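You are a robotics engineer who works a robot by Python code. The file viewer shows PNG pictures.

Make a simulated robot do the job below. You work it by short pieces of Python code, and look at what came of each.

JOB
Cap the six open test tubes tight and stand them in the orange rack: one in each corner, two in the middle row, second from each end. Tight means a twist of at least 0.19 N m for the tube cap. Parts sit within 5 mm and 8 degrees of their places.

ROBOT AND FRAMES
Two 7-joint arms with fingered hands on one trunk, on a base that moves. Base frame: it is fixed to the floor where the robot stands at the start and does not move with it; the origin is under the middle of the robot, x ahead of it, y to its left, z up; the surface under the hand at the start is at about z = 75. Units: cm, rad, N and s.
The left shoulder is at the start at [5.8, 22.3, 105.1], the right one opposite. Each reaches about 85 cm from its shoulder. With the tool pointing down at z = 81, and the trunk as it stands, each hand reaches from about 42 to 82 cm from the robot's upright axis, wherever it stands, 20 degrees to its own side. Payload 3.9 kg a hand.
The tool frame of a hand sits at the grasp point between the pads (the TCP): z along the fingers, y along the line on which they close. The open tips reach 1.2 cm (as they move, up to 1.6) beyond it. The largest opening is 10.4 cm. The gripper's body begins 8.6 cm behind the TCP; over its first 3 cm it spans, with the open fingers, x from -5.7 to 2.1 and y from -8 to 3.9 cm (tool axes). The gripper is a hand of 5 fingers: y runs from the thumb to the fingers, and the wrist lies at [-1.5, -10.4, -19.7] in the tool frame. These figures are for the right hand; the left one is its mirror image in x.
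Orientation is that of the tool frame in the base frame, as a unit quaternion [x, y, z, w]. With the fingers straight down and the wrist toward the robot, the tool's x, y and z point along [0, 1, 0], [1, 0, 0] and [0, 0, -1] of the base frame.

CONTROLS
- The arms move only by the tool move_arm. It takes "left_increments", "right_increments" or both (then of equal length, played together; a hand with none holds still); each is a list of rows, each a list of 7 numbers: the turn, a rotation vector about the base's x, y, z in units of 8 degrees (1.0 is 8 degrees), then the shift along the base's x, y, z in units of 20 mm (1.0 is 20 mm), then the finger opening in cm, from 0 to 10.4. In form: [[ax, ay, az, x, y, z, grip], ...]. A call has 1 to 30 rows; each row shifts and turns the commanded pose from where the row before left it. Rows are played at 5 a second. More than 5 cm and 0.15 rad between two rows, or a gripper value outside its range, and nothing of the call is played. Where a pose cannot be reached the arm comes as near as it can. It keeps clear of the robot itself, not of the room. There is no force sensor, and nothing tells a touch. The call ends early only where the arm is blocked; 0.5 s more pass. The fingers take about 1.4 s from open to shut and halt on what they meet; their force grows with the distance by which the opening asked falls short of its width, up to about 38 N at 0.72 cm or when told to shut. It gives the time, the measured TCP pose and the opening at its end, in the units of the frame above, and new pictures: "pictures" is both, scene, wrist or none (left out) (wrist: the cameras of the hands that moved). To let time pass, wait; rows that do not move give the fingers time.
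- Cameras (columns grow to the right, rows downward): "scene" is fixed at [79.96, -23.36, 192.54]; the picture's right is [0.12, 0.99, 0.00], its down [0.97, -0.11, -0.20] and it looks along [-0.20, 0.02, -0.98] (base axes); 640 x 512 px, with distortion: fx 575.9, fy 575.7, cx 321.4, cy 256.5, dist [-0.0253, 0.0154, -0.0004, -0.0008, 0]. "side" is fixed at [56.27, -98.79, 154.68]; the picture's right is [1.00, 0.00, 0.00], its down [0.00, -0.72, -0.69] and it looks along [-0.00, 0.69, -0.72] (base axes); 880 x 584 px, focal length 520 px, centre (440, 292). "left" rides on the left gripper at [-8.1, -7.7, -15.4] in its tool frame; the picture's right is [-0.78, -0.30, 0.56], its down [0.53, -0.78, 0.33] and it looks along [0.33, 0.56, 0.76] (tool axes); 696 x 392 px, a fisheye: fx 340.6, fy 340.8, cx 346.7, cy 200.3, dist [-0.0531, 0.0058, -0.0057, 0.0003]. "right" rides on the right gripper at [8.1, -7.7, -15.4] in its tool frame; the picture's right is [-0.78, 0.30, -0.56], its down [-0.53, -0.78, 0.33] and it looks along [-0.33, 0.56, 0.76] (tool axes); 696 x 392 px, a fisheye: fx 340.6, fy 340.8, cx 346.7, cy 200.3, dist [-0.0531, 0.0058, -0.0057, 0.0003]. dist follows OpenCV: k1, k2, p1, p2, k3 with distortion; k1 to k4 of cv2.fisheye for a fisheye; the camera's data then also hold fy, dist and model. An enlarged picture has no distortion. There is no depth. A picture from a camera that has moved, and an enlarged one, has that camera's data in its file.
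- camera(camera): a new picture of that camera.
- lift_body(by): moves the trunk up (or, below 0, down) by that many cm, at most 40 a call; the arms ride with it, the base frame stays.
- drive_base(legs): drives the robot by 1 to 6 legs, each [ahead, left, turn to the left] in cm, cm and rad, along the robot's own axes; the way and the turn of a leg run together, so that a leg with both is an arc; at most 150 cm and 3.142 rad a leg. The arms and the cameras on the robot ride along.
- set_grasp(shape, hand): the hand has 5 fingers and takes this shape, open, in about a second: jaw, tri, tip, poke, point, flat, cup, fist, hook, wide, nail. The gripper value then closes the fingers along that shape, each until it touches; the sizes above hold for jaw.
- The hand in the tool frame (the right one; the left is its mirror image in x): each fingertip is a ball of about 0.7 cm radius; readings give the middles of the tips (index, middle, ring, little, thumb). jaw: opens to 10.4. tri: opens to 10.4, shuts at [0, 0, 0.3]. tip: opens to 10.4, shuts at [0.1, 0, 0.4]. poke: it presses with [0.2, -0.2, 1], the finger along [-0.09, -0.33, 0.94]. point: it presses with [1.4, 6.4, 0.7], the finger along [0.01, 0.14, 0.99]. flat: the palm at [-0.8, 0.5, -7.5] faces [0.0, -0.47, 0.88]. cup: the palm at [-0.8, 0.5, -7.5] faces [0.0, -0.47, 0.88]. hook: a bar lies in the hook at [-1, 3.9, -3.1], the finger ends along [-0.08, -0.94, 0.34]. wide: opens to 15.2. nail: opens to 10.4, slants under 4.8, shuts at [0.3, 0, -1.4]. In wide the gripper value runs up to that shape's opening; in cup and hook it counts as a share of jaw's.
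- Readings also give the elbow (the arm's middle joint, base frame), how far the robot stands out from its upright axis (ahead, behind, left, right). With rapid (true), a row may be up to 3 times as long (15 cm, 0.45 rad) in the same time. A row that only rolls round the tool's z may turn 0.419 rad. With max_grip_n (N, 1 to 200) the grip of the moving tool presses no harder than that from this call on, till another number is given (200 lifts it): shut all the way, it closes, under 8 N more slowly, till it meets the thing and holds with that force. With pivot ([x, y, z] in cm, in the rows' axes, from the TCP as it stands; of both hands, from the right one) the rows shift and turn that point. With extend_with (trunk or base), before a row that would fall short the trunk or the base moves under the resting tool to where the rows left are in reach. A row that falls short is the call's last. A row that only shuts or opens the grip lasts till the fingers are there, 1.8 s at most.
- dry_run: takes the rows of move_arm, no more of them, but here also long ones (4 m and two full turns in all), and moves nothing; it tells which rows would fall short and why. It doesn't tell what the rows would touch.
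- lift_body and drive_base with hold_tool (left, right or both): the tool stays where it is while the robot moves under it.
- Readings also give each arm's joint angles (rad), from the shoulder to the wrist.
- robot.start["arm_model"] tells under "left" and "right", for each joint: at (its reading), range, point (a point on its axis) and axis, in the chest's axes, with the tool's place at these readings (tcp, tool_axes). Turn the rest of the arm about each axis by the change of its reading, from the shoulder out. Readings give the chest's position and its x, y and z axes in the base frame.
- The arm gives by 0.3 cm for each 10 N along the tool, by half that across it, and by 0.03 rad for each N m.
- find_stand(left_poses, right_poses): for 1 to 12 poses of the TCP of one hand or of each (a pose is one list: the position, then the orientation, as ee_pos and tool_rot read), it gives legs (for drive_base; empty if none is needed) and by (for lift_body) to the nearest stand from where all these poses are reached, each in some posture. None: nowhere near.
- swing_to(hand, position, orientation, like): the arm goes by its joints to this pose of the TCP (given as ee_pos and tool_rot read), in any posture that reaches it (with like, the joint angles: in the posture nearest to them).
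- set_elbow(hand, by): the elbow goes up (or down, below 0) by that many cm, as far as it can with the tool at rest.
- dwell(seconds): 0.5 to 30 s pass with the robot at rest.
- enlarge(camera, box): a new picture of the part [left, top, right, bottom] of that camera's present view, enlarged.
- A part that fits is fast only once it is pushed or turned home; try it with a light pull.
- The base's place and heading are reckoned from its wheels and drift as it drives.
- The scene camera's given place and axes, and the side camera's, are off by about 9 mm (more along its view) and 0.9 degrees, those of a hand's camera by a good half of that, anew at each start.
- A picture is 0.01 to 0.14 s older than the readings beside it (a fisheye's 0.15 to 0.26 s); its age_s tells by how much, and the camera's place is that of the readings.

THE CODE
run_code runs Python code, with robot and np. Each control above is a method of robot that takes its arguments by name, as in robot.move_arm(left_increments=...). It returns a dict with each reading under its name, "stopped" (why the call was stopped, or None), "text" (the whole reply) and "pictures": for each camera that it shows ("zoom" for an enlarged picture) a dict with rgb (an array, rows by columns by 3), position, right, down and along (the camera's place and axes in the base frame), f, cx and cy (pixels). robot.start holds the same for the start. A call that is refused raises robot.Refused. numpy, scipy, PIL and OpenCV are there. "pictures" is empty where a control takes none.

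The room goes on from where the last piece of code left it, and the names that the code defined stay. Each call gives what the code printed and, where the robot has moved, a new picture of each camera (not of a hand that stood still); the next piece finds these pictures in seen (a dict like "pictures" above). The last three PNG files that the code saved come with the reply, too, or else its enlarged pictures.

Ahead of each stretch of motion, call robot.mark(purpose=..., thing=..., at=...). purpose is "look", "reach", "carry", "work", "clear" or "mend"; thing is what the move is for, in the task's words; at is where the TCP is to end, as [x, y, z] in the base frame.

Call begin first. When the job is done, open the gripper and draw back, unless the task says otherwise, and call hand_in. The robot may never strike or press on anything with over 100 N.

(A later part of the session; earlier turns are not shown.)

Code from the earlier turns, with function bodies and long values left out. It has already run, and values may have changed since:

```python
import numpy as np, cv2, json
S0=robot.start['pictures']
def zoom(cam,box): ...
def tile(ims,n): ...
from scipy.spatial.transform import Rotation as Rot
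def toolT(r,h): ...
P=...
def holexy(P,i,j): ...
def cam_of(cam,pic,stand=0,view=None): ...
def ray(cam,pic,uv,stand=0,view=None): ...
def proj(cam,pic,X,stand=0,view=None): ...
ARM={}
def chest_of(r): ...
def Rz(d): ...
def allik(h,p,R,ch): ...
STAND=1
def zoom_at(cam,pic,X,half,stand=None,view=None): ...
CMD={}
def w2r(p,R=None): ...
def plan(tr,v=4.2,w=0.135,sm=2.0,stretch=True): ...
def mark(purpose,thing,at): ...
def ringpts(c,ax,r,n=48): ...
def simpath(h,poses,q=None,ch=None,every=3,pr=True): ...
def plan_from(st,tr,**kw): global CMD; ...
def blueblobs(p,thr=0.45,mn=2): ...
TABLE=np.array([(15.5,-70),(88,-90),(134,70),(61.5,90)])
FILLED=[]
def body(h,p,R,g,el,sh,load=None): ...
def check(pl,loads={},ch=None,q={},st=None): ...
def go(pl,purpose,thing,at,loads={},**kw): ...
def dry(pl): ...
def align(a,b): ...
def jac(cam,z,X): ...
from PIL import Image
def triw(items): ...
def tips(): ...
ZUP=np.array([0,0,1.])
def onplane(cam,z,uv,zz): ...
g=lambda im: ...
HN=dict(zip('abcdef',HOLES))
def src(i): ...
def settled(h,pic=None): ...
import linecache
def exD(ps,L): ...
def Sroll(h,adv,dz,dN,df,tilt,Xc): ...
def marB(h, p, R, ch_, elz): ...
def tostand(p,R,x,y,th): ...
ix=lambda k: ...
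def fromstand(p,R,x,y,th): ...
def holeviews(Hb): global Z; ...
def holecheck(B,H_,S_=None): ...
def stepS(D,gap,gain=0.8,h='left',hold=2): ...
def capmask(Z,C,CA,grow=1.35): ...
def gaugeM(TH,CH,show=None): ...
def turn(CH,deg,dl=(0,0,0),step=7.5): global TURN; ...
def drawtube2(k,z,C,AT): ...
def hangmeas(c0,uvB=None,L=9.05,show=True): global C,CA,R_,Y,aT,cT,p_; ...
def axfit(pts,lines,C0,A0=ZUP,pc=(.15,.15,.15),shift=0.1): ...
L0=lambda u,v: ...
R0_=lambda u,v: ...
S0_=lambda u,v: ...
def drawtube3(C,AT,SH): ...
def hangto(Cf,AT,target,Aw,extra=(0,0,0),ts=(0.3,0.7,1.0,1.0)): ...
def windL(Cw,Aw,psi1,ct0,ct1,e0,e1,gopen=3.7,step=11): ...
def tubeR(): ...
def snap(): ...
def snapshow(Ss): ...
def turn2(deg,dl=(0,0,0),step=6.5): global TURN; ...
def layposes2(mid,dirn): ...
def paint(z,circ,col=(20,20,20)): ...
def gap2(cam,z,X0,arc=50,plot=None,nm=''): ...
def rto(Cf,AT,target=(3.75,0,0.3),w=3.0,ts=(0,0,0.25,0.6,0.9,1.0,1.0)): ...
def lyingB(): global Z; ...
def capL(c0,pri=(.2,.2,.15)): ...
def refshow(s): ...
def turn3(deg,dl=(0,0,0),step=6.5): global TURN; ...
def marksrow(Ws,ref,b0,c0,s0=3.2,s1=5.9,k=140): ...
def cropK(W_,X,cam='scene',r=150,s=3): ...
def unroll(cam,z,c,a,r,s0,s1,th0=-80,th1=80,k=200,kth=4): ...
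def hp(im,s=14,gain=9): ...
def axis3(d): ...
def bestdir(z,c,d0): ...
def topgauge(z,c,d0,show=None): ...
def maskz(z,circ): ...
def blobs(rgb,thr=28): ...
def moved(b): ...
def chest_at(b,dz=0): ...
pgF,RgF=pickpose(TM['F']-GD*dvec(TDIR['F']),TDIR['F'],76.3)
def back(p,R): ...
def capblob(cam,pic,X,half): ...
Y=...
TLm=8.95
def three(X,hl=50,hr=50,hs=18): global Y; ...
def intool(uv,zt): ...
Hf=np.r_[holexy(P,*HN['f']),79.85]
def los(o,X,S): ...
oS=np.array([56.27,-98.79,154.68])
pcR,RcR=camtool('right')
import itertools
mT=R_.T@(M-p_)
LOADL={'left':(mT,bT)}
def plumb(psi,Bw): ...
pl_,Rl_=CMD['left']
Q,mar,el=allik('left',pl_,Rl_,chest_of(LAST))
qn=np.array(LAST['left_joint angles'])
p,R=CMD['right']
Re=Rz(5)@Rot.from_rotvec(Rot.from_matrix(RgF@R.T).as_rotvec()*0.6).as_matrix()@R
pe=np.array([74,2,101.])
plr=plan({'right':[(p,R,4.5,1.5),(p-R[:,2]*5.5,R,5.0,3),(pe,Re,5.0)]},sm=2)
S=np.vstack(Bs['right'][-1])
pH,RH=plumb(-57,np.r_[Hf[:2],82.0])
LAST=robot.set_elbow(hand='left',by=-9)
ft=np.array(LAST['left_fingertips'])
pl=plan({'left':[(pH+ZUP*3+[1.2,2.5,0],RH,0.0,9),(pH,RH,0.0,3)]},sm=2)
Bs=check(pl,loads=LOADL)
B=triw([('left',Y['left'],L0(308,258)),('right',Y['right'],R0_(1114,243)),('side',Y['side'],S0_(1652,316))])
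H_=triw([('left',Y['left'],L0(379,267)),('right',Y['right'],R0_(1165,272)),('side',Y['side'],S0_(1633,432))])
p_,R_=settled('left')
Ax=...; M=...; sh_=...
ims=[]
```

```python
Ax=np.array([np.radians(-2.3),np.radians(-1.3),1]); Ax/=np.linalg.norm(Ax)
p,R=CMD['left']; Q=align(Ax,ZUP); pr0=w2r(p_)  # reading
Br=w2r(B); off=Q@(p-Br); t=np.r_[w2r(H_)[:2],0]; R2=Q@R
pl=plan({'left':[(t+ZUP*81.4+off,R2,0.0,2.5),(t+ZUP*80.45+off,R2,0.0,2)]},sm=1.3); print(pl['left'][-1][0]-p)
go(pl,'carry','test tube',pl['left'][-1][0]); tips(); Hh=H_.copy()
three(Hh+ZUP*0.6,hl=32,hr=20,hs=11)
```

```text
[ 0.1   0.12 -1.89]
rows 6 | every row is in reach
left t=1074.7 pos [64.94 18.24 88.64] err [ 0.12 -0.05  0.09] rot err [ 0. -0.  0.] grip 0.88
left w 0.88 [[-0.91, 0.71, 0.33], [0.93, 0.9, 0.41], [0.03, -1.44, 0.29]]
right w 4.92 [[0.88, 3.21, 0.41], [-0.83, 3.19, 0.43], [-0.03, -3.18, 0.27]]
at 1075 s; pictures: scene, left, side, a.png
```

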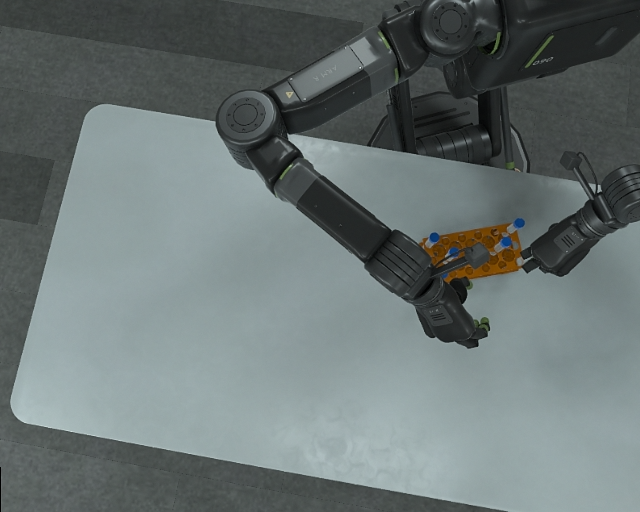

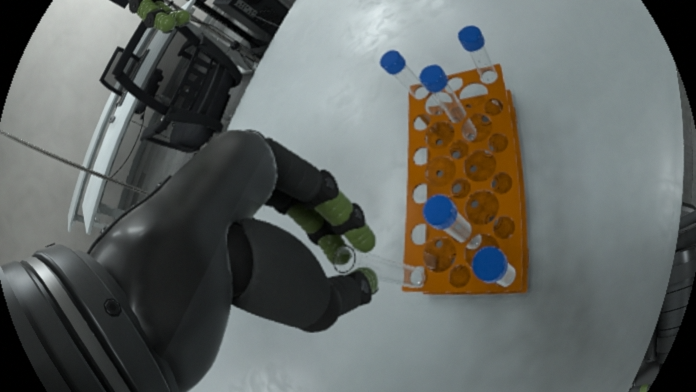

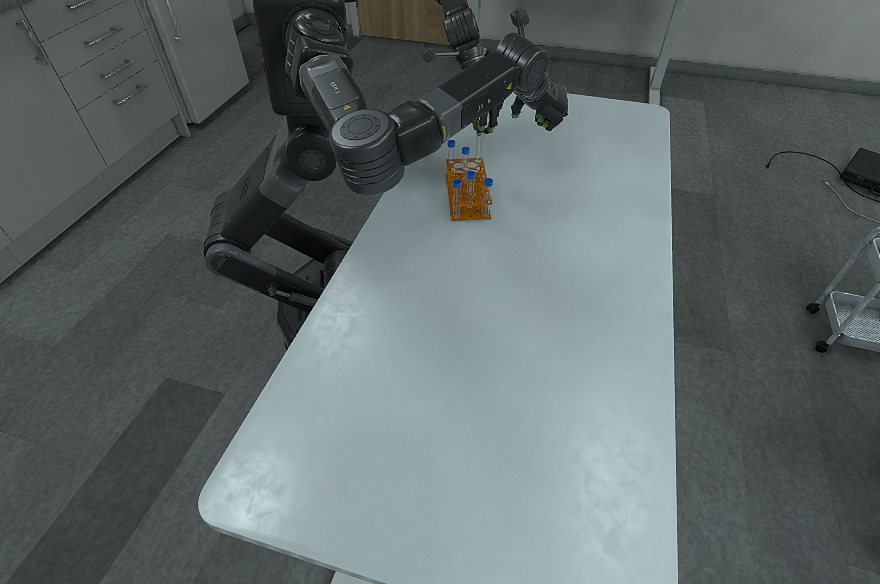

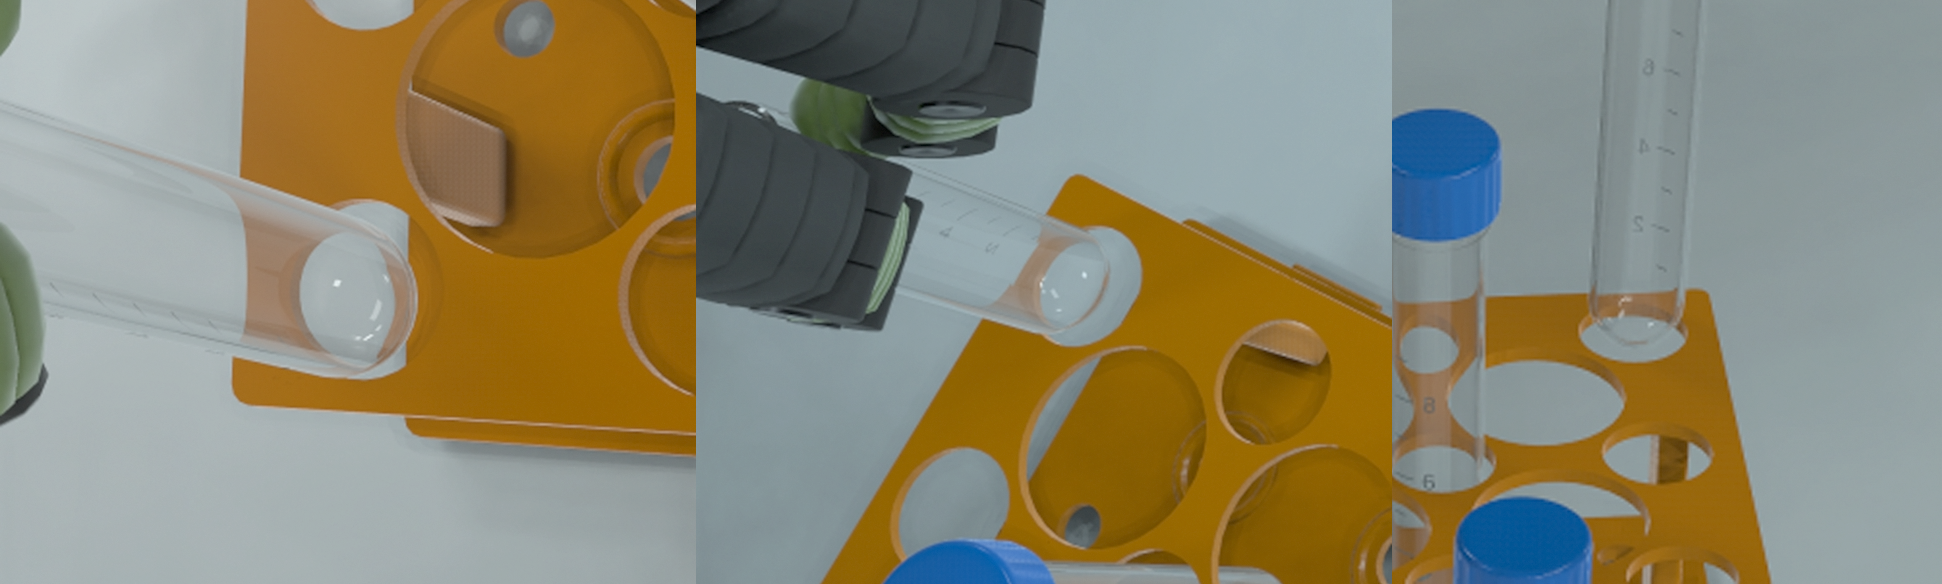

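```python
B=triw([('left',Y['left'],L0(336,292)),('right',Y['right'],R0_(1057,279)),('side',Y['side'],S0_(1638,298))]); H_=triw([('left',Y['left'],L0(360,290)),('right',Y['right'],R0_(1086,286)),('side',Y['side'],S0_(1633,333))]); print(B-H_)
u0=proj('side',Y['side'],np.array([B,B+ZUP*5]),STAND); print('vertical in side picture',u0-u0[0],'seen',(1654-1638,-298))
ims=[]
for k_,c0 in(('left',L0(345,290)),('right',R0_(1075,283)),('side',S0_(1635,315))):
    im=g(Y[k_]['rgb']); hw={'left':130,'right':85,'side':80}[k_]; o=(c0-hw).astype(int); kk=600/(2*hw); im=cv2.resize(im[o[1]:o[1]+2*hw,o[0]:o[0]+2*hw],(600,600),interpolation=cv2.INTER_CUBIC); T=lambda q:(q-o+0.5)*kk-0.5
    sH={'left':L0(360,290),'right':R0_(1086,286),'side':S0_(1633,333)}[k_]-proj(k_,Y[k_],H_,STAND)[0]
    for q in T(proj(k_,Y[k_],ringpts(H_,ZUP,0.9),STAND)+sH)[::2]: cv2.circle(im,tuple(np.round(q).astype(int)),1,(0,255,255),-1)
    oc,d=ray(k_,Y[k_],proj(k_,Y[k_],B,STAND)[0],STAND)
    for q in T(proj(k_,Y[k_],ringpts(B,d/np.linalg.norm(d),0.765),STAND)+sH)[::2]: cv2.circle(im,tuple(np.round(q).astype(int)),1,(255,0,0),-1)
    ims.append(im)
Image.fromarray(np.hstack(ims)).save('a.png')
```

```text
tri [64.83 17.95 80.47] resid [0.01, 0.02, 0.01]
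tri [64.84 17.84 79.87] resid [0.03, 0.09, 0.09]
[-0.01  0.11  0.6 ]
vertical in side picture [[   0.      0.  ]
 [  16.5  -280.71]] seen (16, -298)
at 1075 s; pictures: a.png
```

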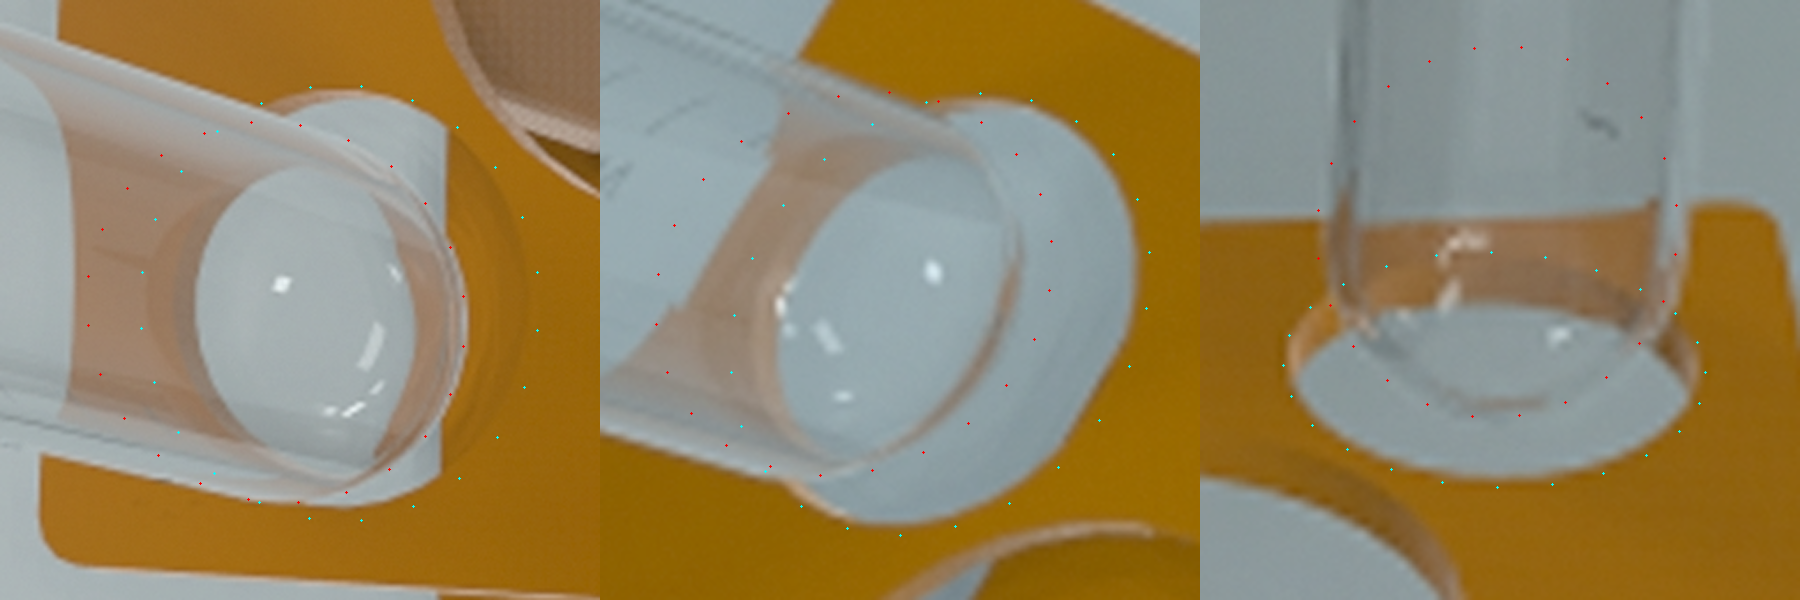

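```python
rows=[];rhs=[]
def J_(k_): return jac(k_,Y[k_],H_)
Jl,Jr,Js=J_('left'),J_('right'),J_('side')
rows+=list(Jl/1.0); rhs+=list(np.array([-58,11.5])/(600/260)/1.0)
rows+=list(Js/np.array([[0.8],[1.5]])); rhs+=list(np.array([13,-138])/(600/160)/np.array([0.8,1.5]))
dr=np.array([1057+2-1086,279+0.5-285.]); ax_=Jr@ZUP; ax_/=np.linalg.norm(ax_); n_=np.array([-ax_[1],ax_[0]]); rows+=[n_@Jr/1.0,ax_@Jr/4]; rhs+=[n_@dr/1.0,ax_@dr/4]
dd=np.linalg.lstsq(np.array(rows),np.array(rhs),rcond=None)[0]; print(dd,np.array(rows)@dd-rhs)
assert np.linalg.norm(dd[:2])<0.2
p,R=CMD['left']; q=p-np.r_[dd[:2],0]; zb=79.85+dd[2]
pl=plan({'left':[(q-ZUP*0.15,R,0.0,1.5),(q-ZUP*(zb-79.4),R,0.0,3),(q-ZUP*(zb-77.3),R,0.0,4)]},sm=1.3)
go(pl,'carry','test tube',pl['left'][-1][0]); tips()
three(Hh-ZUP*0.3,hl=55,hr=30,hs=19)
```

```text
[-0.02  0.11  0.6 ] [-0.39 -0.55 -3.66  0.14  3.37 -0.49]
rows 10 | every row is in reach
left t=1077.0 pos [64.85 18.12 85.61] err [ 0.01 -0.06  0.21] rot err [ 0. -0.  0.] grip 0.88
left w 0.88 [[-0.91, 0.71, 0.33], [0.93, 0.9, 0.41], [0.03, -1.44, 0.29]]
right w 4.92 [[0.88, 3.21, 0.41], [-0.83, 3.19, 0.43], [-0.03, -3.18, 0.27]]
at 1077 s; pictures: scene, left, side, a.png
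```

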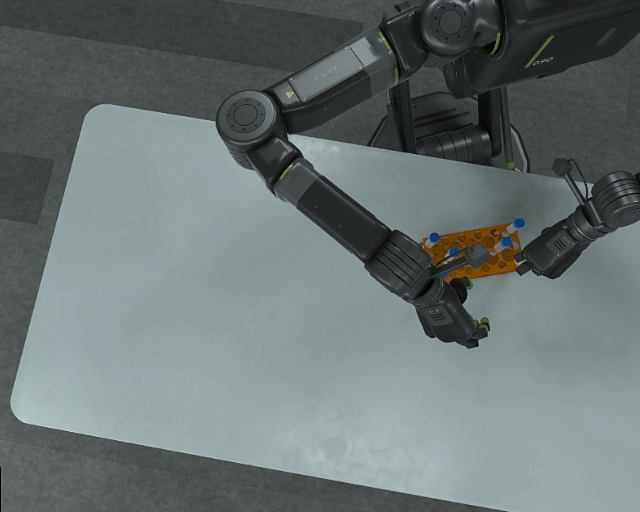

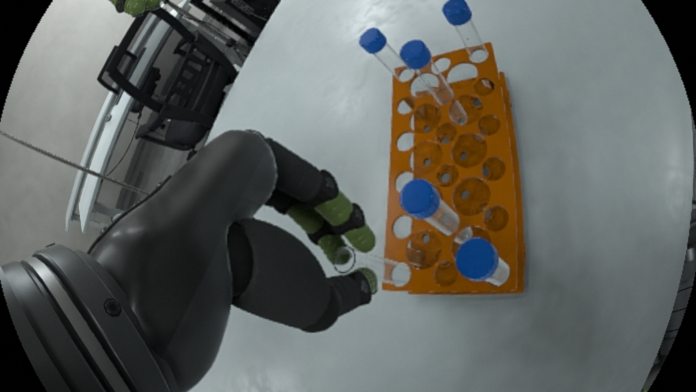

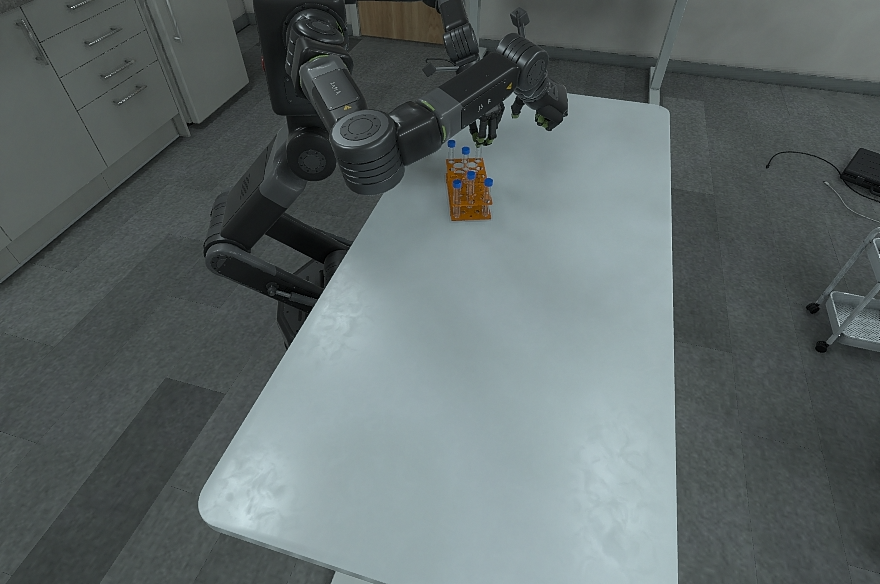

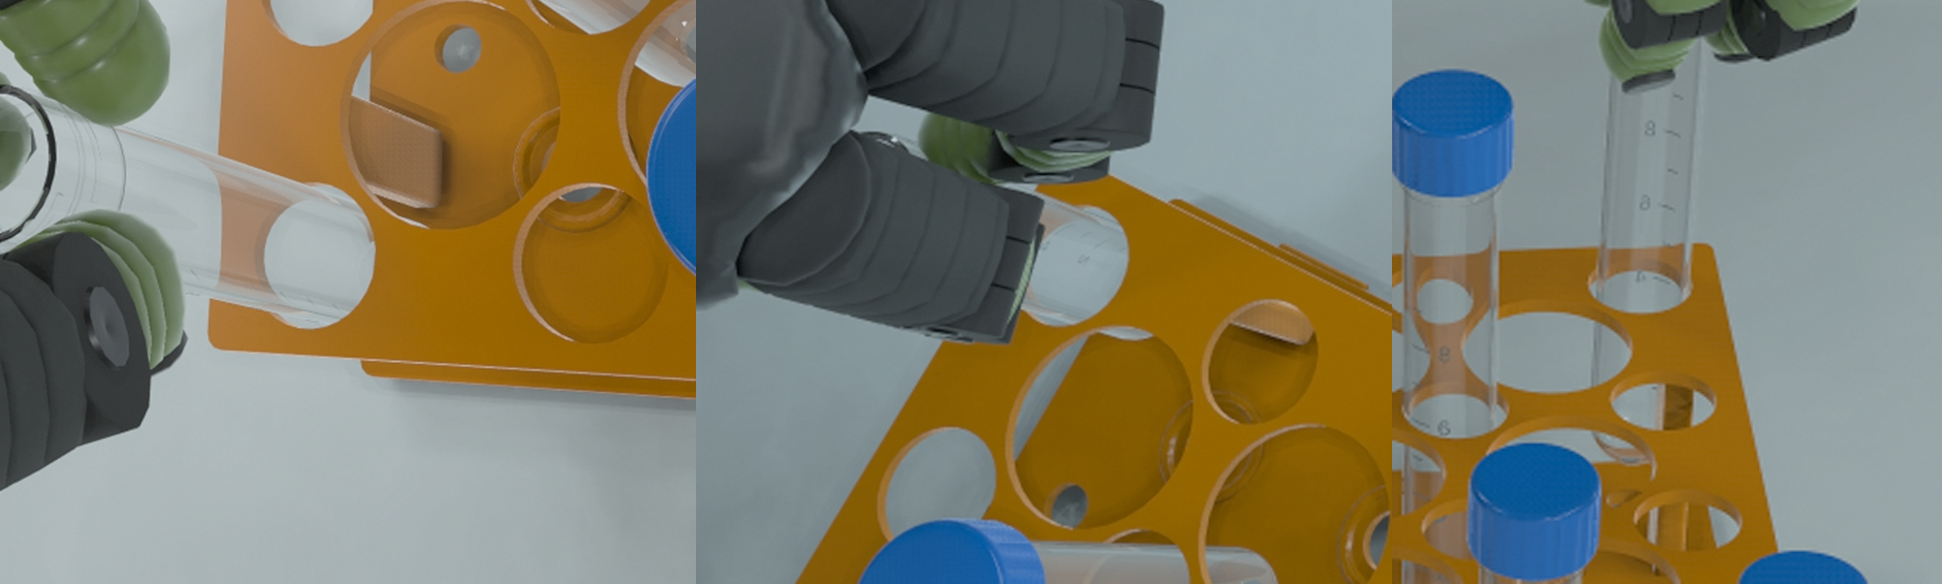

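```python
Bz=onplane('side',Y['side'],S0_(1631,424),77.4); o,d=ray('side',Y['side'],S0_(1631,424),STAND); oh,dh=ray('side',Y['side'],S0_(1641,285),STAND); Hs=oh+dh*(79.85-oh[2])/dh[2]; Bs_=o+d*(Hs[1]-o[1])/d[1]; print('hole',Hs,'tail if plumb in y',Bs_)
dz=Bs_[2]-76.22-0.05; print(dz); assert 0.7<dz<1.4
p,R=CMD['left']; pl=plan({'left':[(p-ZUP*dz*0.6,R,0.0,1.5),(p-ZUP*dz,R,0.0,1.5)]},sm=1.2)
go(pl,'carry','test tube',pl['left'][-1][0]); tips()
three(Hh-ZUP*0.3,hl=65,hr=32,hs=19)
```

```text
hole [64.78 17.94 79.85] tail if plumb in y [64.74 17.94 77.14]
0.871966010678787
rows 5 | every row is in reach
left t=1078.2 pos [64.62 18.14 84.73] err [-0.22 -0.04  0.2 ] rot err [0. 0. 0.] grip 0.88
left w 0.88 [[-0.91, 0.71, 0.33], [0.93, 0.9, 0.41], [0.03, -1.44, 0.29]]
right w 4.92 [[0.88, 3.21, 0.41], [-0.83, 3.19, 0.43], [-0.03, -3.18, 0.27]]
at 1078 s; pictures: scene, left, side, a.png
```

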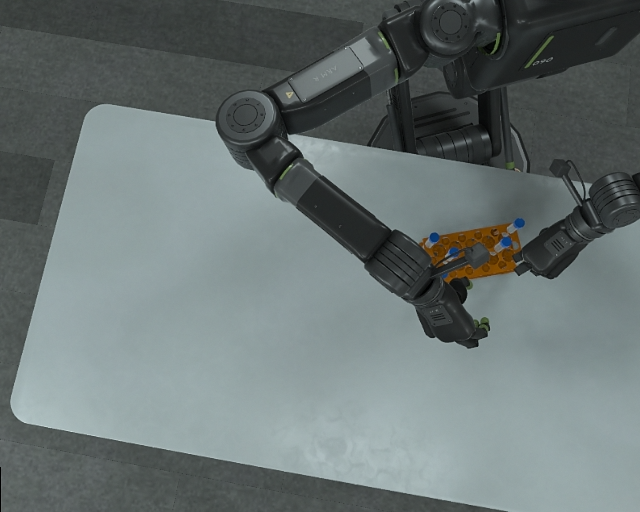

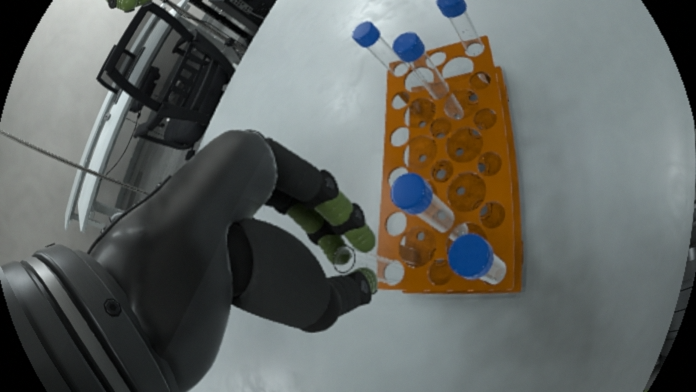

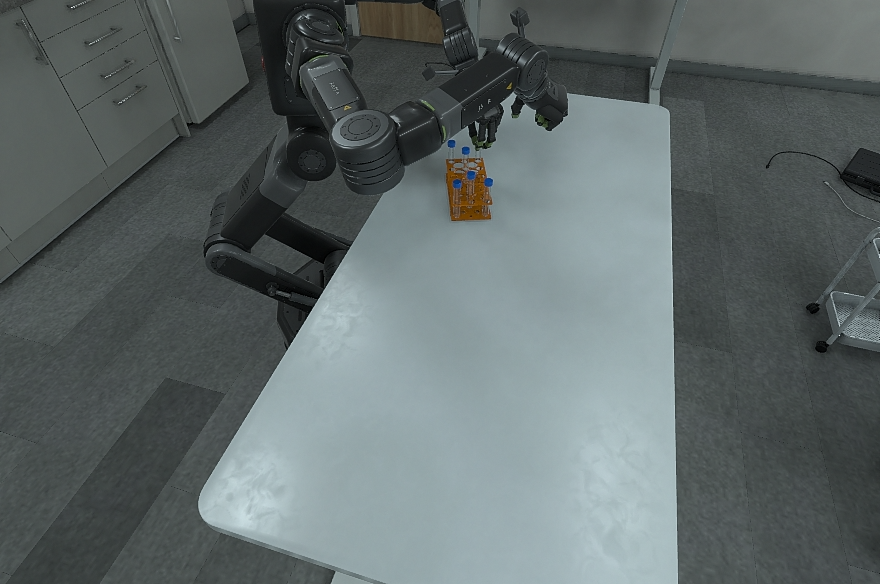

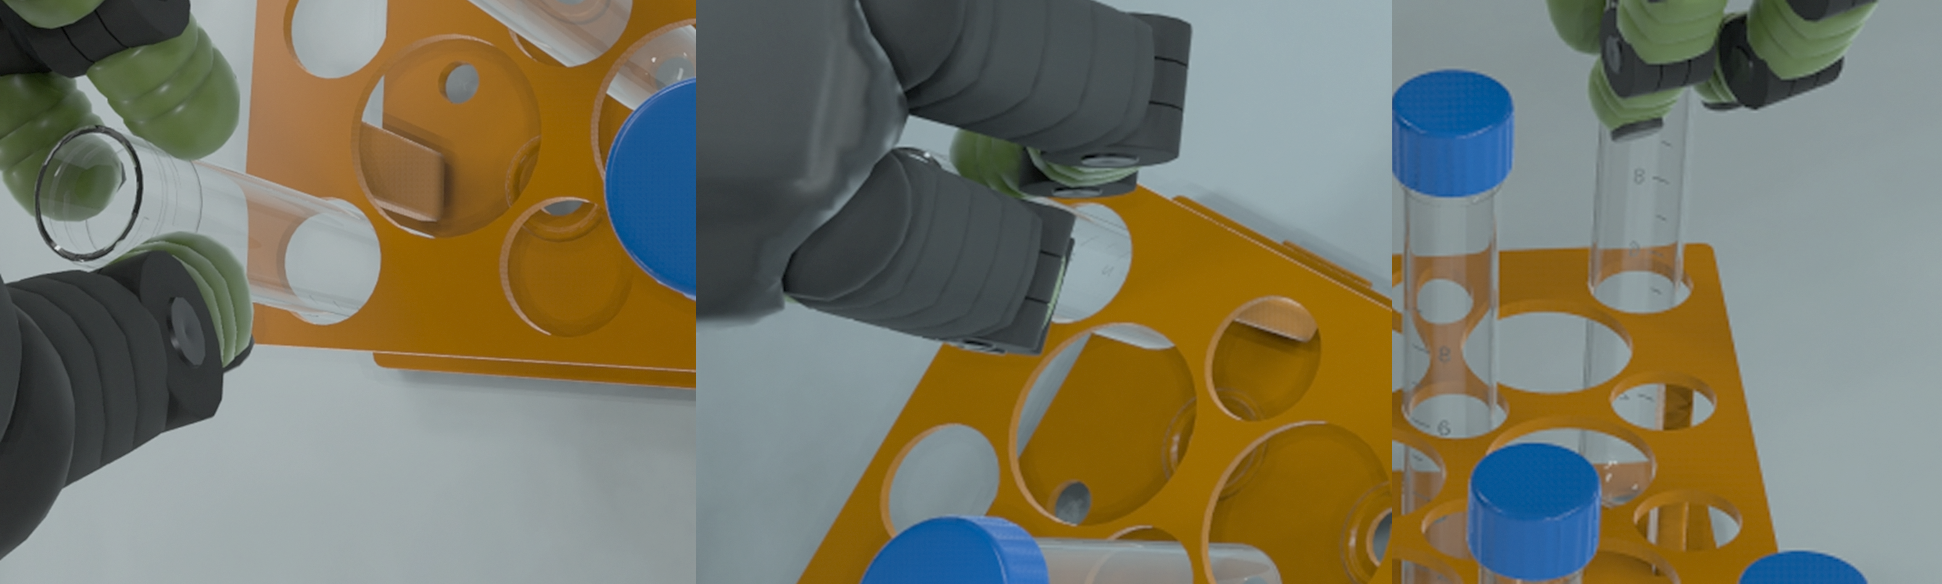

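```python
p,R=CMD['left']; q=p+[0.07,0.0,-0.08]; qe=q+[0.5,5.5,10.5]
pl=plan({'left':[(q,R,0.0,1.2),(q,R,3.0,3),(q+ZUP*0.3,R,3.2,1),(q+ZUP*3.5,R,3.4,2.5),(qe,R,5.0,4)]},sm=1.2); Bs=check(pl)
go(pl,'clear','test tube',qe); tips(); FILLED.append(ix('f')); TUBES_LEFT=[]
three(Hh+ZUP*0.5,hl=55,hr=36,hs=22)
```

```text
left: arm-table 24.8 hand-table 8.2 rack 2.0(row 0) joint margin 0.51(j4) maxdq 0.06 ikerr 0.000 end q [ 1.67  0.47 -1.57  2.    1.31 -1.    0.45] elbow [ 53.  62. 115.]
left-right clearance [14.4 14.4 14.4 14.4 14.4 14.4 14.2 13.7 13.3 13.6 14.5 15.3 16.  16.3]
rows 13 | every row is in reach
left t=1082.2 pos [65.43 23.58 94.95] err [ 0.02 -0.1   0.  ] rot err [0. 0. 0.] grip 4.87
left w 4.87 [[-0.83, 3.17, 0.39], [0.83, 3.21, 0.51], [0.03, -3.28, 0.33]]
right w 4.92 [[0.88, 3.21, 0.41], [-0.83, 3.19, 0.43], [-0.03, -3.18, 0.27]]
at 1082 s; pictures: scene, left, side, a.png
```

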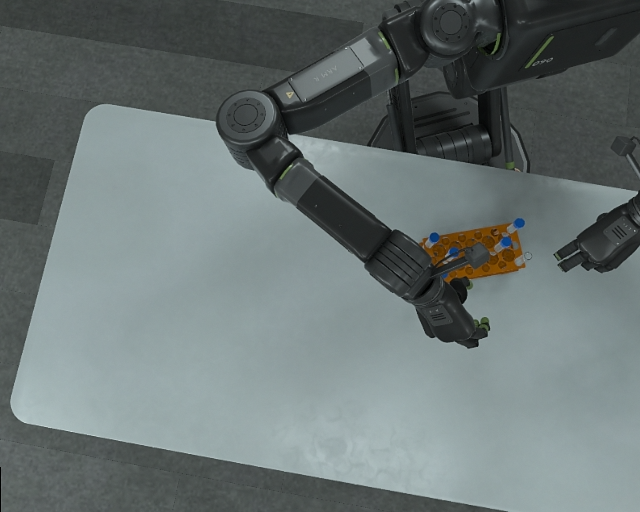

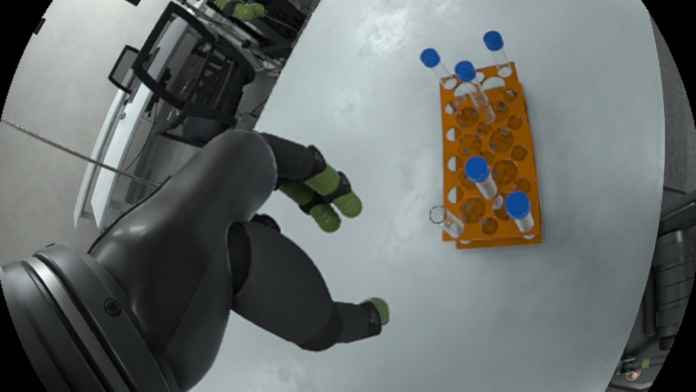

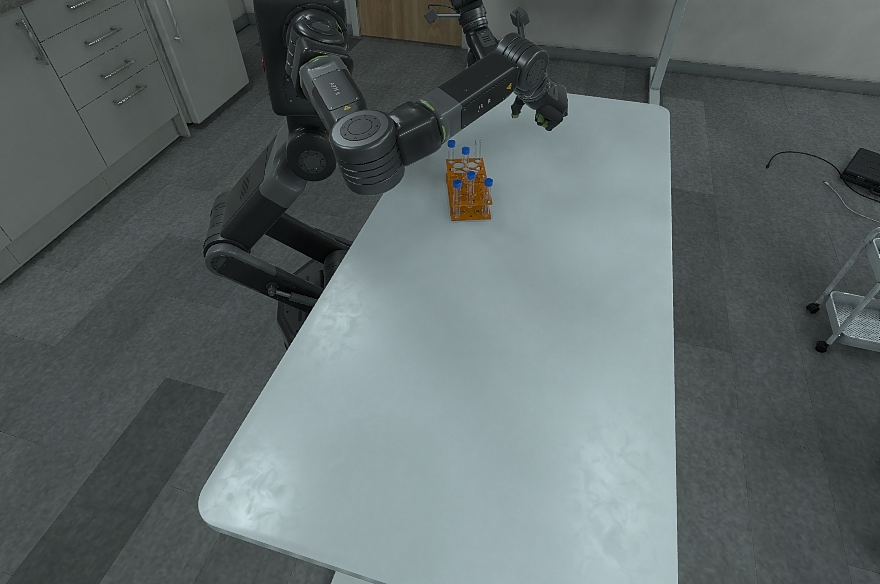

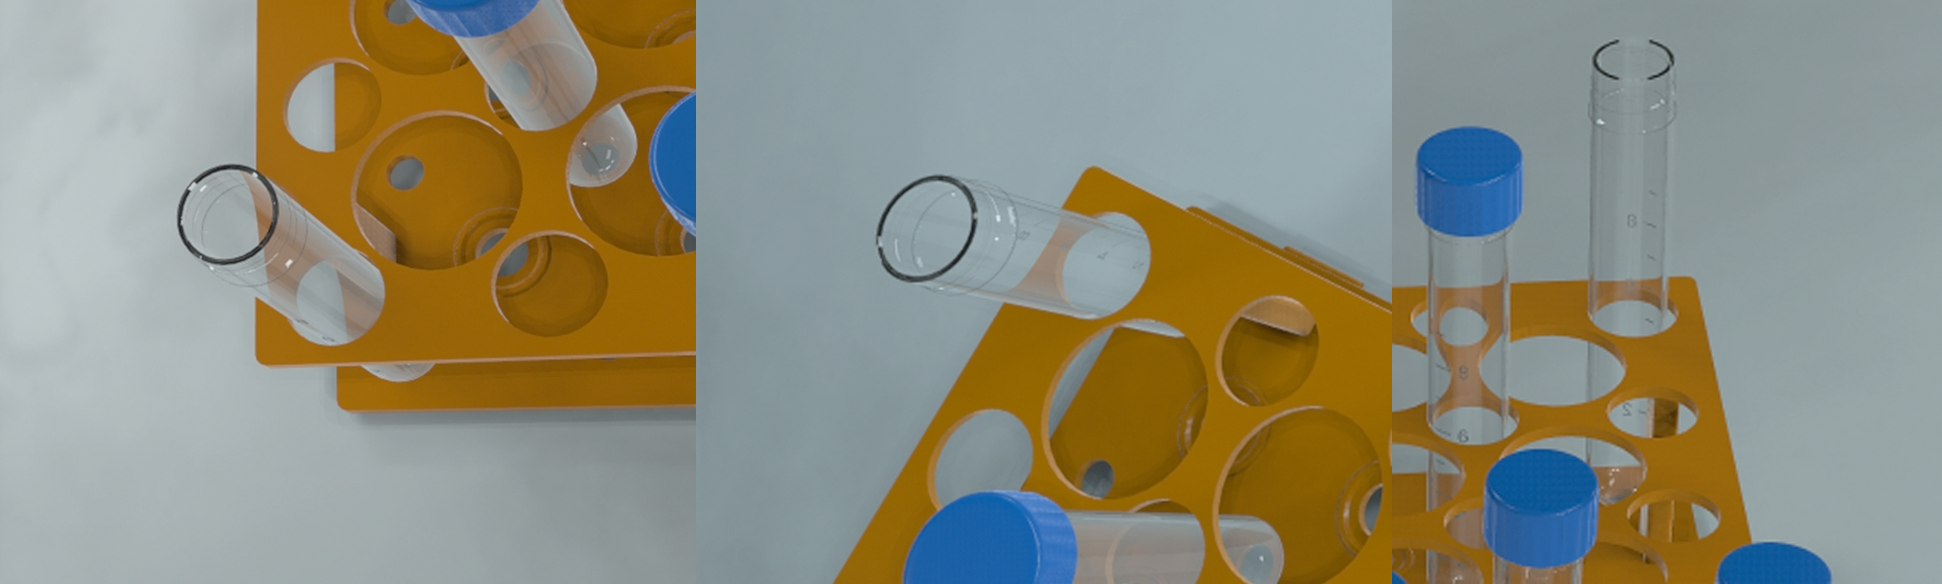

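```python
Mf=triw([('left',Y['left'],L0(228,215)),('right',Y['right'],R0_(928,228)),('side',Y['side'],S0_(1633,60))]); Hf2=triw([('left',Y['left'],L0(336,296)),('right',Y['right'],R0_(1101,266)),('side',Y['side'],S0_(1633,313))])
print('F mouth',Mf,'hole',Hf2,'lean deg',np.degrees((Mf-Hf2)[:2]/(Mf-Hf2)[2]))
picL=robot.camera(camera='left')['pictures']['left']; picR=robot.camera(camera='right')['pictures']['right']
for k in 'abcde':
    X=np.r_[holexy(P,*HN[k]),85.03]; it=[]
    for cam,pic,hf in(('left',picL,30),('side',S0['side'],14)):
        z,uv,a=capblob(cam,pic,X,hf); it.append((cam,z,uv))
    Cc_=triw(it); print(k,'cap centre',Cc_,'off hole',(Cc_-X).round(2),'lean',np.degrees(np.linalg.norm((Cc_-X)[:2])/8.8).round(1))
Xr=np.r_[P['rack'][:2],80.5]
zl=zoom_at('left',picL,Xr,125); zs=zoom_at('side',S0['side'],Xr,48)
Image.fromarray(np.hstack([g(zl['rgb']),cv2.resize(g(zs['rgb'])[:,150:730],(691,696))])).save('a.png')
Image.fromarray(g(zoom_at('scene',S0['scene'],Xr,55)['rgb'])).save('b.png')
```

```text
tri [64.57 17.94 85.19] resid [0.04, 0.13, 0.11]
tri [64.81 17.89 79.76] resid [0.07, 0.13, 0.1]
F mouth [64.57 17.94 85.19] hole [64.81 17.89 79.76] lean deg [-2.55  0.53]
tri [59.02  0.34 85.04] resid [0.04, 0.04]
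a cap centre [59.02  0.34 85.04] off hole [-0.07  0.08  0.01] lean 0.7
tri [66.17  1.   85.03] resid [0.04, 0.04]
b cap centre [66.17  1.   85.03] off hole [0.25 0.27 0.  ] lean 2.4
tri [62.31  3.76 85.03] resid [0.04, 0.04]
c cap centre [62.31  3.76 85.03] off hole [ 0.04 -0.15  0.  ] lean 1.0
tri [61.35 14.19 85.02] resid [0.01, 0.01]
d cap centre [61.35 14.19 85.02] off hole [-0.21  0.03 -0.01] lean 1.4
tri [57.88 17.35 85.04] resid [0.0, 0.0]
e cap centre [57.88 17.35 85.04] off hole [-0.01  0.02  0.01] lean 0.1
at 1082 s; pictures: a.png, b.png
```

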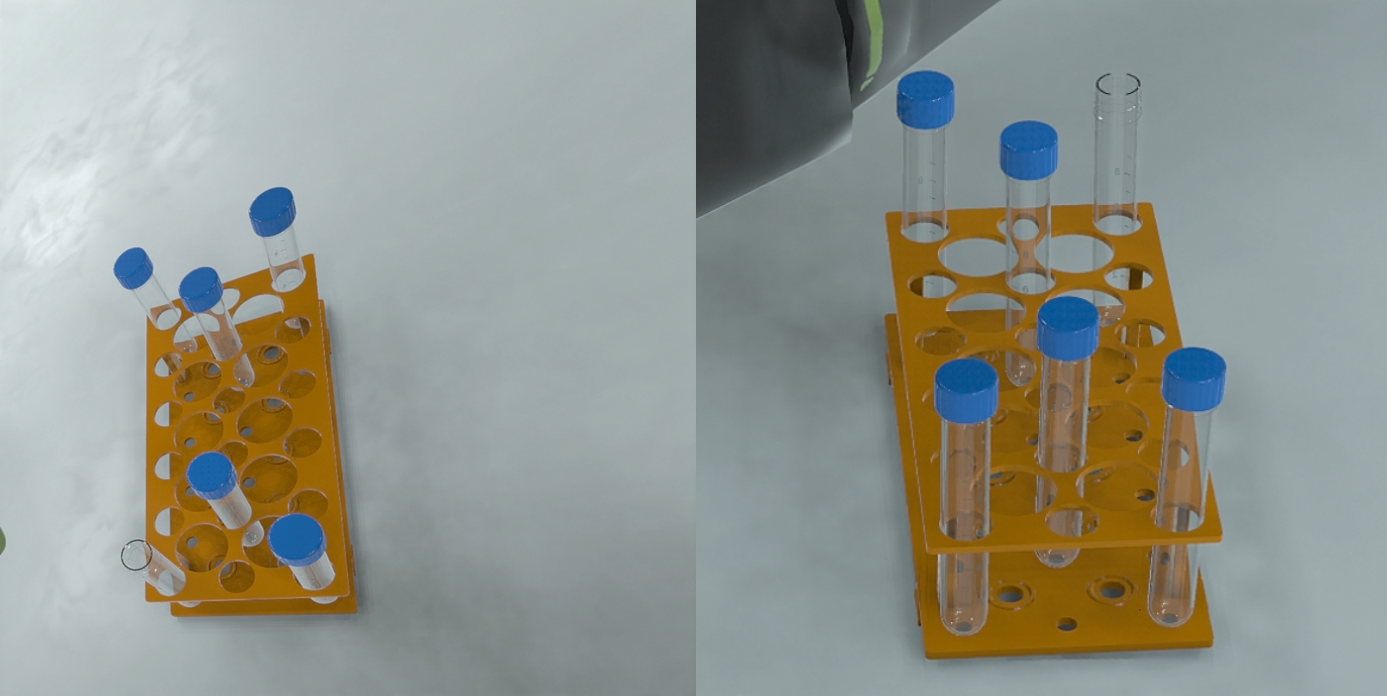

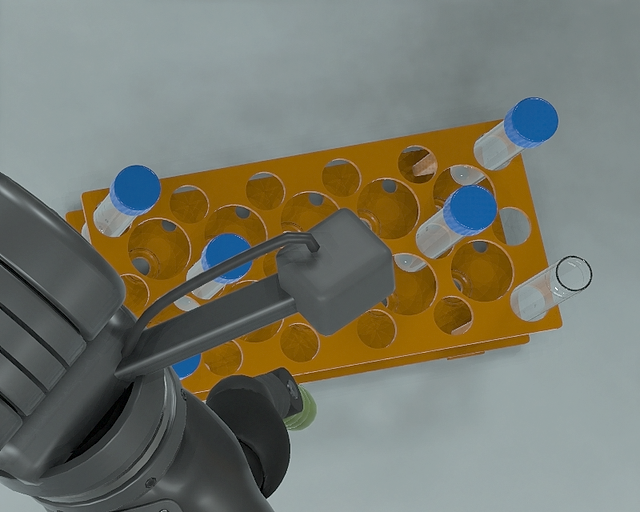

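```python
def floorscan(cam,nx,ny,show_=True,thr=0.33):
    pic=robot.camera(camera=cam)['pictures'][cam]; H,W_=pic['rgb'].shape[:2]; found=[]
    for i in range(nx):
        for j in range(ny):
            z=zoom(cam,[max(0,i*W_/nx-4),max(0,j*H/ny-4),min(W_,(i+1)*W_/nx+4),min(H,(j+1)*H/ny+4)])
            for uv,a in blueblobs(z,thr,6):
                o,d=ray(cam,z,uv,STAND)
                if d[2]>-0.03: continue
                X=o+d*(85.03-o[2])/d[2]
                if o[2]>86 and any(np.linalg.norm(X[:2]-holexy(P,*HN[k]))<2.5 for k in 'abcde'): continue
                F_=o+d*(0.6-o[2])/d[2]; u,v=int(uv[0]),int(uv[1]); im=cv2.copyMakeBorder(z['rgb'],60,60,60,60,cv2.BORDER_CONSTANT)[v:v+120,u:u+120]
                exp=2.0*1.6*(z['f']/np.linalg.norm(F_-o))**2
                found.append((cam,a,F_,im)); print(len(found)-1,cam,(i,j),uv,'area',a,'expected %.0f'%exp,'floor',F_.round(0),z['rgb'][v,u])
    return found
FD=floorscan('right',6,4)+floorscan('left',6,4)
ims=[g(f[3]) for f in FD][:48]; ims+=[np.zeros((120,120,3),np.uint8)]*((-len(ims))%12 if ims else 12); Image.fromarray(tile(ims,12)).save('a.png')
# floor coverage
xs=np.arange(-200,330,4.); ys=np.arange(-330,260,4.); G=np.stack(np.meshgrid(xs,ys,indexing='ij'),-1).reshape(-1,2); G3=np.c_[G,np.full(len(G),0.6)]
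from matplotlib.path import Path
```

```text
0 left (5, 1) [61.  5.] area 27 expected 0 floor [  226. -1042.     1.] [130 168 195]
1 left (5, 1) [67.  1.] area 12 expected 0 floor [  215. -1017.     1.] [130 168 195]
2 left (5, 1) [43. 46.] area 967 expected 0 floor [ 245. -962.    1.] [ 70  95 114]
3 left (5, 1) [47. 15.] area 31 expected 0 floor [  256. -1102.     1.] [123 162 189]
4 left (5, 1) [38. 27.] area 38 expected 0 floor [  273. -1109.     1.] [135 173 202]
Traceback (most recent call last):
  File "code785", line 19, in <module>
    from matplotlib.path import Path
ModuleNotFoundError: No module named 'matplotlib'
at 1082 s; pictures: a.png
```

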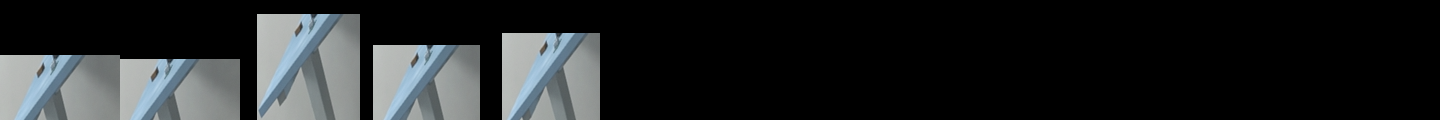

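```python
ks=sorted(int(k[4:]) for k in linecache.cache if k.startswith('code') and k[4:].isdigit()); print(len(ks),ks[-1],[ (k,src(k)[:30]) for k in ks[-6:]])
def inpoly(Pts,poly):
    poly=np.asarray(poly,float); s=[np.cross(poly[(i+1)%len(poly)]-poly[i],Pts-poly[i]) for i in range(len(poly))]; s=np.array(s); return (s>0).all(0)|(s<0).all(0)
def seenby(cam,pic,selfmask=True):
    o,Rc_=cam_of(cam,pic,STAND,None); v=(G3-o)@Rc_; ok=v[:,2]>0.25*np.linalg.norm(v,axis=1); uv=np.zeros((len(G3),2)); uv[ok]=proj(cam,pic,G3[ok],STAND); H,W_=pic['rgb'].shape[:2]
    ok&=(uv[:,0]>0)&(uv[:,0]<W_)&(uv[:,1]>0)&(uv[:,1]<H)
    if cam in('scene','side'): ok&=(np.abs(v[:,0]/v[:,2])<0.9)&(np.abs(v[:,1]/v[:,2])<0.6)
    if cam in('left','right'):
        u_=uv[:,0] if cam=='right' else 696-uv[:,0]; ok&=~((u_>320)&(uv[:,1]>130))
    if o[2]>75: t=(75-o[2])/(0.6-o[2]); ok&=~inpoly(o[:2]+(G-o[:2])*t,TABLE)
    return ok&(np.linalg.norm(G3-o,axis=1)<450)
COV=np.zeros(len(G),bool)
for cam in('scene','side','left','right'): COV|=seenby(cam,robot.camera(camera=cam)['pictures'][cam])
def covmap(extra=None):
    im=np.zeros((len(xs),len(ys),3),np.uint8); im[COV.reshape(len(xs),-1)]=(90,160,90)
    if extra is not None: im[(extra&~COV).reshape(len(xs),-1)]=(200,200,80)
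    im=cv2.resize(im,None,fx=5,fy=5,interpolation=cv2.INTER_NEAREST); T=lambda q:(int((q[1]-ys[0])*5/4),int((q[0]-xs[0])*5/4))
    cv2.polylines(im,[np.array([T(q) for q in TABLE])],True,(255,255,255),1); b=LAST['robot x, y, heading']; cv2.circle(im,T(b),35,(255,0,0),1); cv2.circle(im,T((74.8,-69.6)),4,(80,80,255),-1)
    for v in range(-300,300,100): cv2.putText(im,'y%d'%v,(T((0,v))[0],12),0,0.4,(255,255,255)); cv2.putText(im,'x%d'%v,(2,T((v,0))[1]),0,0.4,(255,255,255))
    return im
Image.fromarray(covmap()).save('a.png')
```

```text
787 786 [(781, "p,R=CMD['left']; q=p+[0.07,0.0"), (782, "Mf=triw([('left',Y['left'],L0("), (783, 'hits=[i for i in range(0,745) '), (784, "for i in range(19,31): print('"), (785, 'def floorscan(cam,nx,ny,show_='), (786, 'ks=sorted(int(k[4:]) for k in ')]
at 1082 s; pictures: a.png
```

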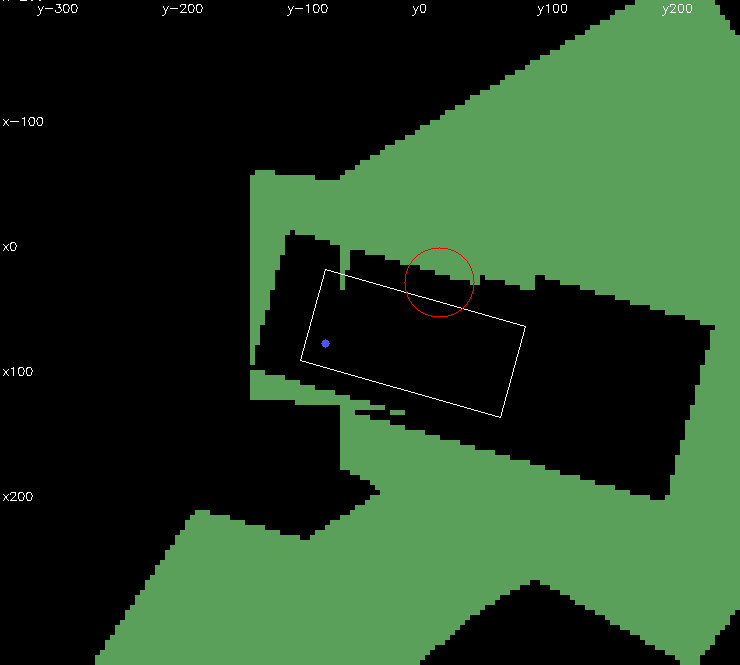

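```python
b0=np.array(LAST['robot x, y, heading']); ch0=chest_of(LAST); NS=(-22.0,8.0,-20.0); Qn,tn=moved(NS); chN=chest_at(NS)
p,R=CMD['right']; st=(Qn@p+tn,Qn@R); print('after drive',st[0]); shN=chN[0]+chN[1]@ARM['right']['pt'][1]; A=ARM['right']
def camR_(az,pit,roll):
    al=np.array([np.cos(np.radians(az))*np.cos(np.radians(pit)),np.sin(np.radians(az))*np.cos(np.radians(pit)),-np.sin(np.radians(pit))]); r_=np.cross(al,ZUP); r_/=np.linalg.norm(r_)
    return np.c_[r_,np.cross(al,r_),al]@Rz(roll)
Rc0=st[1]@RcR; print('cam now: az %.0f pitch %.0f'%(np.degrees(np.arctan2(Rc0[1,2],Rc0[0,2])),-np.degrees(np.arcsin(Rc0[2,2]))),Rc0[:,0])
out=[]
for az,pit,roll,cx,cy in itertools.product((-40,-20,0),(30,38),(-12,0,12),(-8,2),(-42,-30)):
    Rc_=camR_(az,pit,roll); Re=Rc_@RcR.T; pe=np.array([cx,cy,63.])-Re@pcR
    ps=plan_from({'right':st},{'right':[(pe,Re,5.0)]})['right']; L=simpath('right',ps,None,chN,pr=False)
    if max(l[2] for l in L)>0.01: continue
    mg=min(np.minimum(l[0]-A['lo'],A['hi']-l[0]).min() for l in L); te=99
    for (a,b,_),l in zip(ps,L):
        S=np.vstack(body('right',a,b,5.0,l[1],shN)); te=min(te,(np.hypot(np.maximum(36.4-S[:,:2]@[0.962,-0.272],0),np.maximum(np.abs(S[:,2]-72)-3,0))-S[:,3]).min())
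    out.append((len(ps),az,pit,roll,cx,cy,mg,max(l[3] for l in L[1:]),te,*pe,*L[-1][1]))
out.sort(key=lambda o:-min(o[6],0.3))
for o in out[:30]: print(np.round(o,2))
```

```text
after drive [ 10.55 -32.82 101.  ]
cam now: az 4 pitch 63 [-0.03 -1.   -0.05]
[ 16.   -40.    30.   -12.     2.   -30.     0.49   0.37   9.79  13.25 -40.73  50.51 -20.59 -21.26  82.44]
[ 16.   -40.    30.     0.     2.   -30.     0.38   0.41   9.88  13.62 -40.18  50.39 -18.39 -21.55  83.02]
[ 16.   -40.    38.   -12.     2.   -30.     0.49   0.33  10.62  11.81 -39.52  48.47 -22.52 -22.04  82.32]
[ 16.   -40.    38.     0.     2.   -30.     0.48   0.37  10.91  12.16 -38.96  48.36 -20.43 -20.51  82.31]
[ 16.   -40.    38.    12.     2.   -30.     0.38   0.41  10.99  12.6  -38.44  48.36 -18.36 -20.16  82.72]
[ 15.   -20.    30.   -12.    -8.   -30.     0.47   0.45  13.79   6.24 -36.24  50.51 -28.76 -28.41  84.47]
[ 16.   -20.    30.     0.    -8.   -30.     0.47   0.5   13.88   6.4  -35.59  50.39 -27.43 -26.47  83.54]
[ 15.   -20.    30.    12.    -8.   -30.     0.45   0.62  14.12   6.64 -34.96  50.39 -25.78 -24.79  82.9 ]
[ 16.   -20.    38.   -12.    -8.   -30.     0.48   0.35  14.33   4.47 -35.59  48.47 -29.3  -30.03  85.38]
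[ 16.   -20.    38.     0.    -8.   -30.     0.47   0.45  14.59   4.61 -34.94  48.36 -28.92 -27.44  84.03]
[ 16.   -20.    38.    12.    -8.   -30.     0.46   0.5   14.75   4.84 -34.31  48.36 -28.17 -24.97  82.99]
[ 15.     0.    30.   -12.    -8.   -30.     0.49   0.45  13.34   7.52 -30.99  50.51 -24.18 -27.09  83.89]
[ 15.     0.    30.     0.    -8.   -30.     0.32   0.52  13.57   7.45 -30.33  50.39 -22.04 -26.39  83.84]
[ 16.     0.    38.   -12.    -8.   -30.     0.5    0.4   13.89   5.63 -30.99  48.47 -25.36 -27.86  84.16]
[ 16.     0.    38.     0.    -8.   -30.     0.45   0.46  14.17   5.54 -30.33  48.36 -24.34 -26.57  83.65]
[ 16.     0.    38.    12.    -8.   -30.     0.35   0.51  14.38   5.54 -29.66  48.36 -23.35 -25.44  83.3 ]
[ 16.   -20.    38.   -12.     2.   -30.     0.28   0.31   8.81  14.47 -35.59  48.47 -17.19 -28.58  86.04]
[ 15.     0.    30.    12.    -8.   -30.     0.14   0.53  13.73   7.45 -29.66  50.39 -19.87 -26.1   84.13]
[ 16.   -20.    30.   -12.     2.   -30.     0.11   0.35   7.77  16.24 -36.24  50.51 -14.98 -26.94  86.06]
[ 16.   -40.    30.    12.    -8.   -30.     0.08   0.7   15.44   4.06 -39.67  50.39 -24.51 -17.1   81.27]
[ 16.   -40.    38.    12.    -8.   -30.     0.08   0.6   15.96   2.6  -38.44  48.36 -26.12 -15.94  81.11]
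at 1082 s; pictures: none, as the robot has not moved
```

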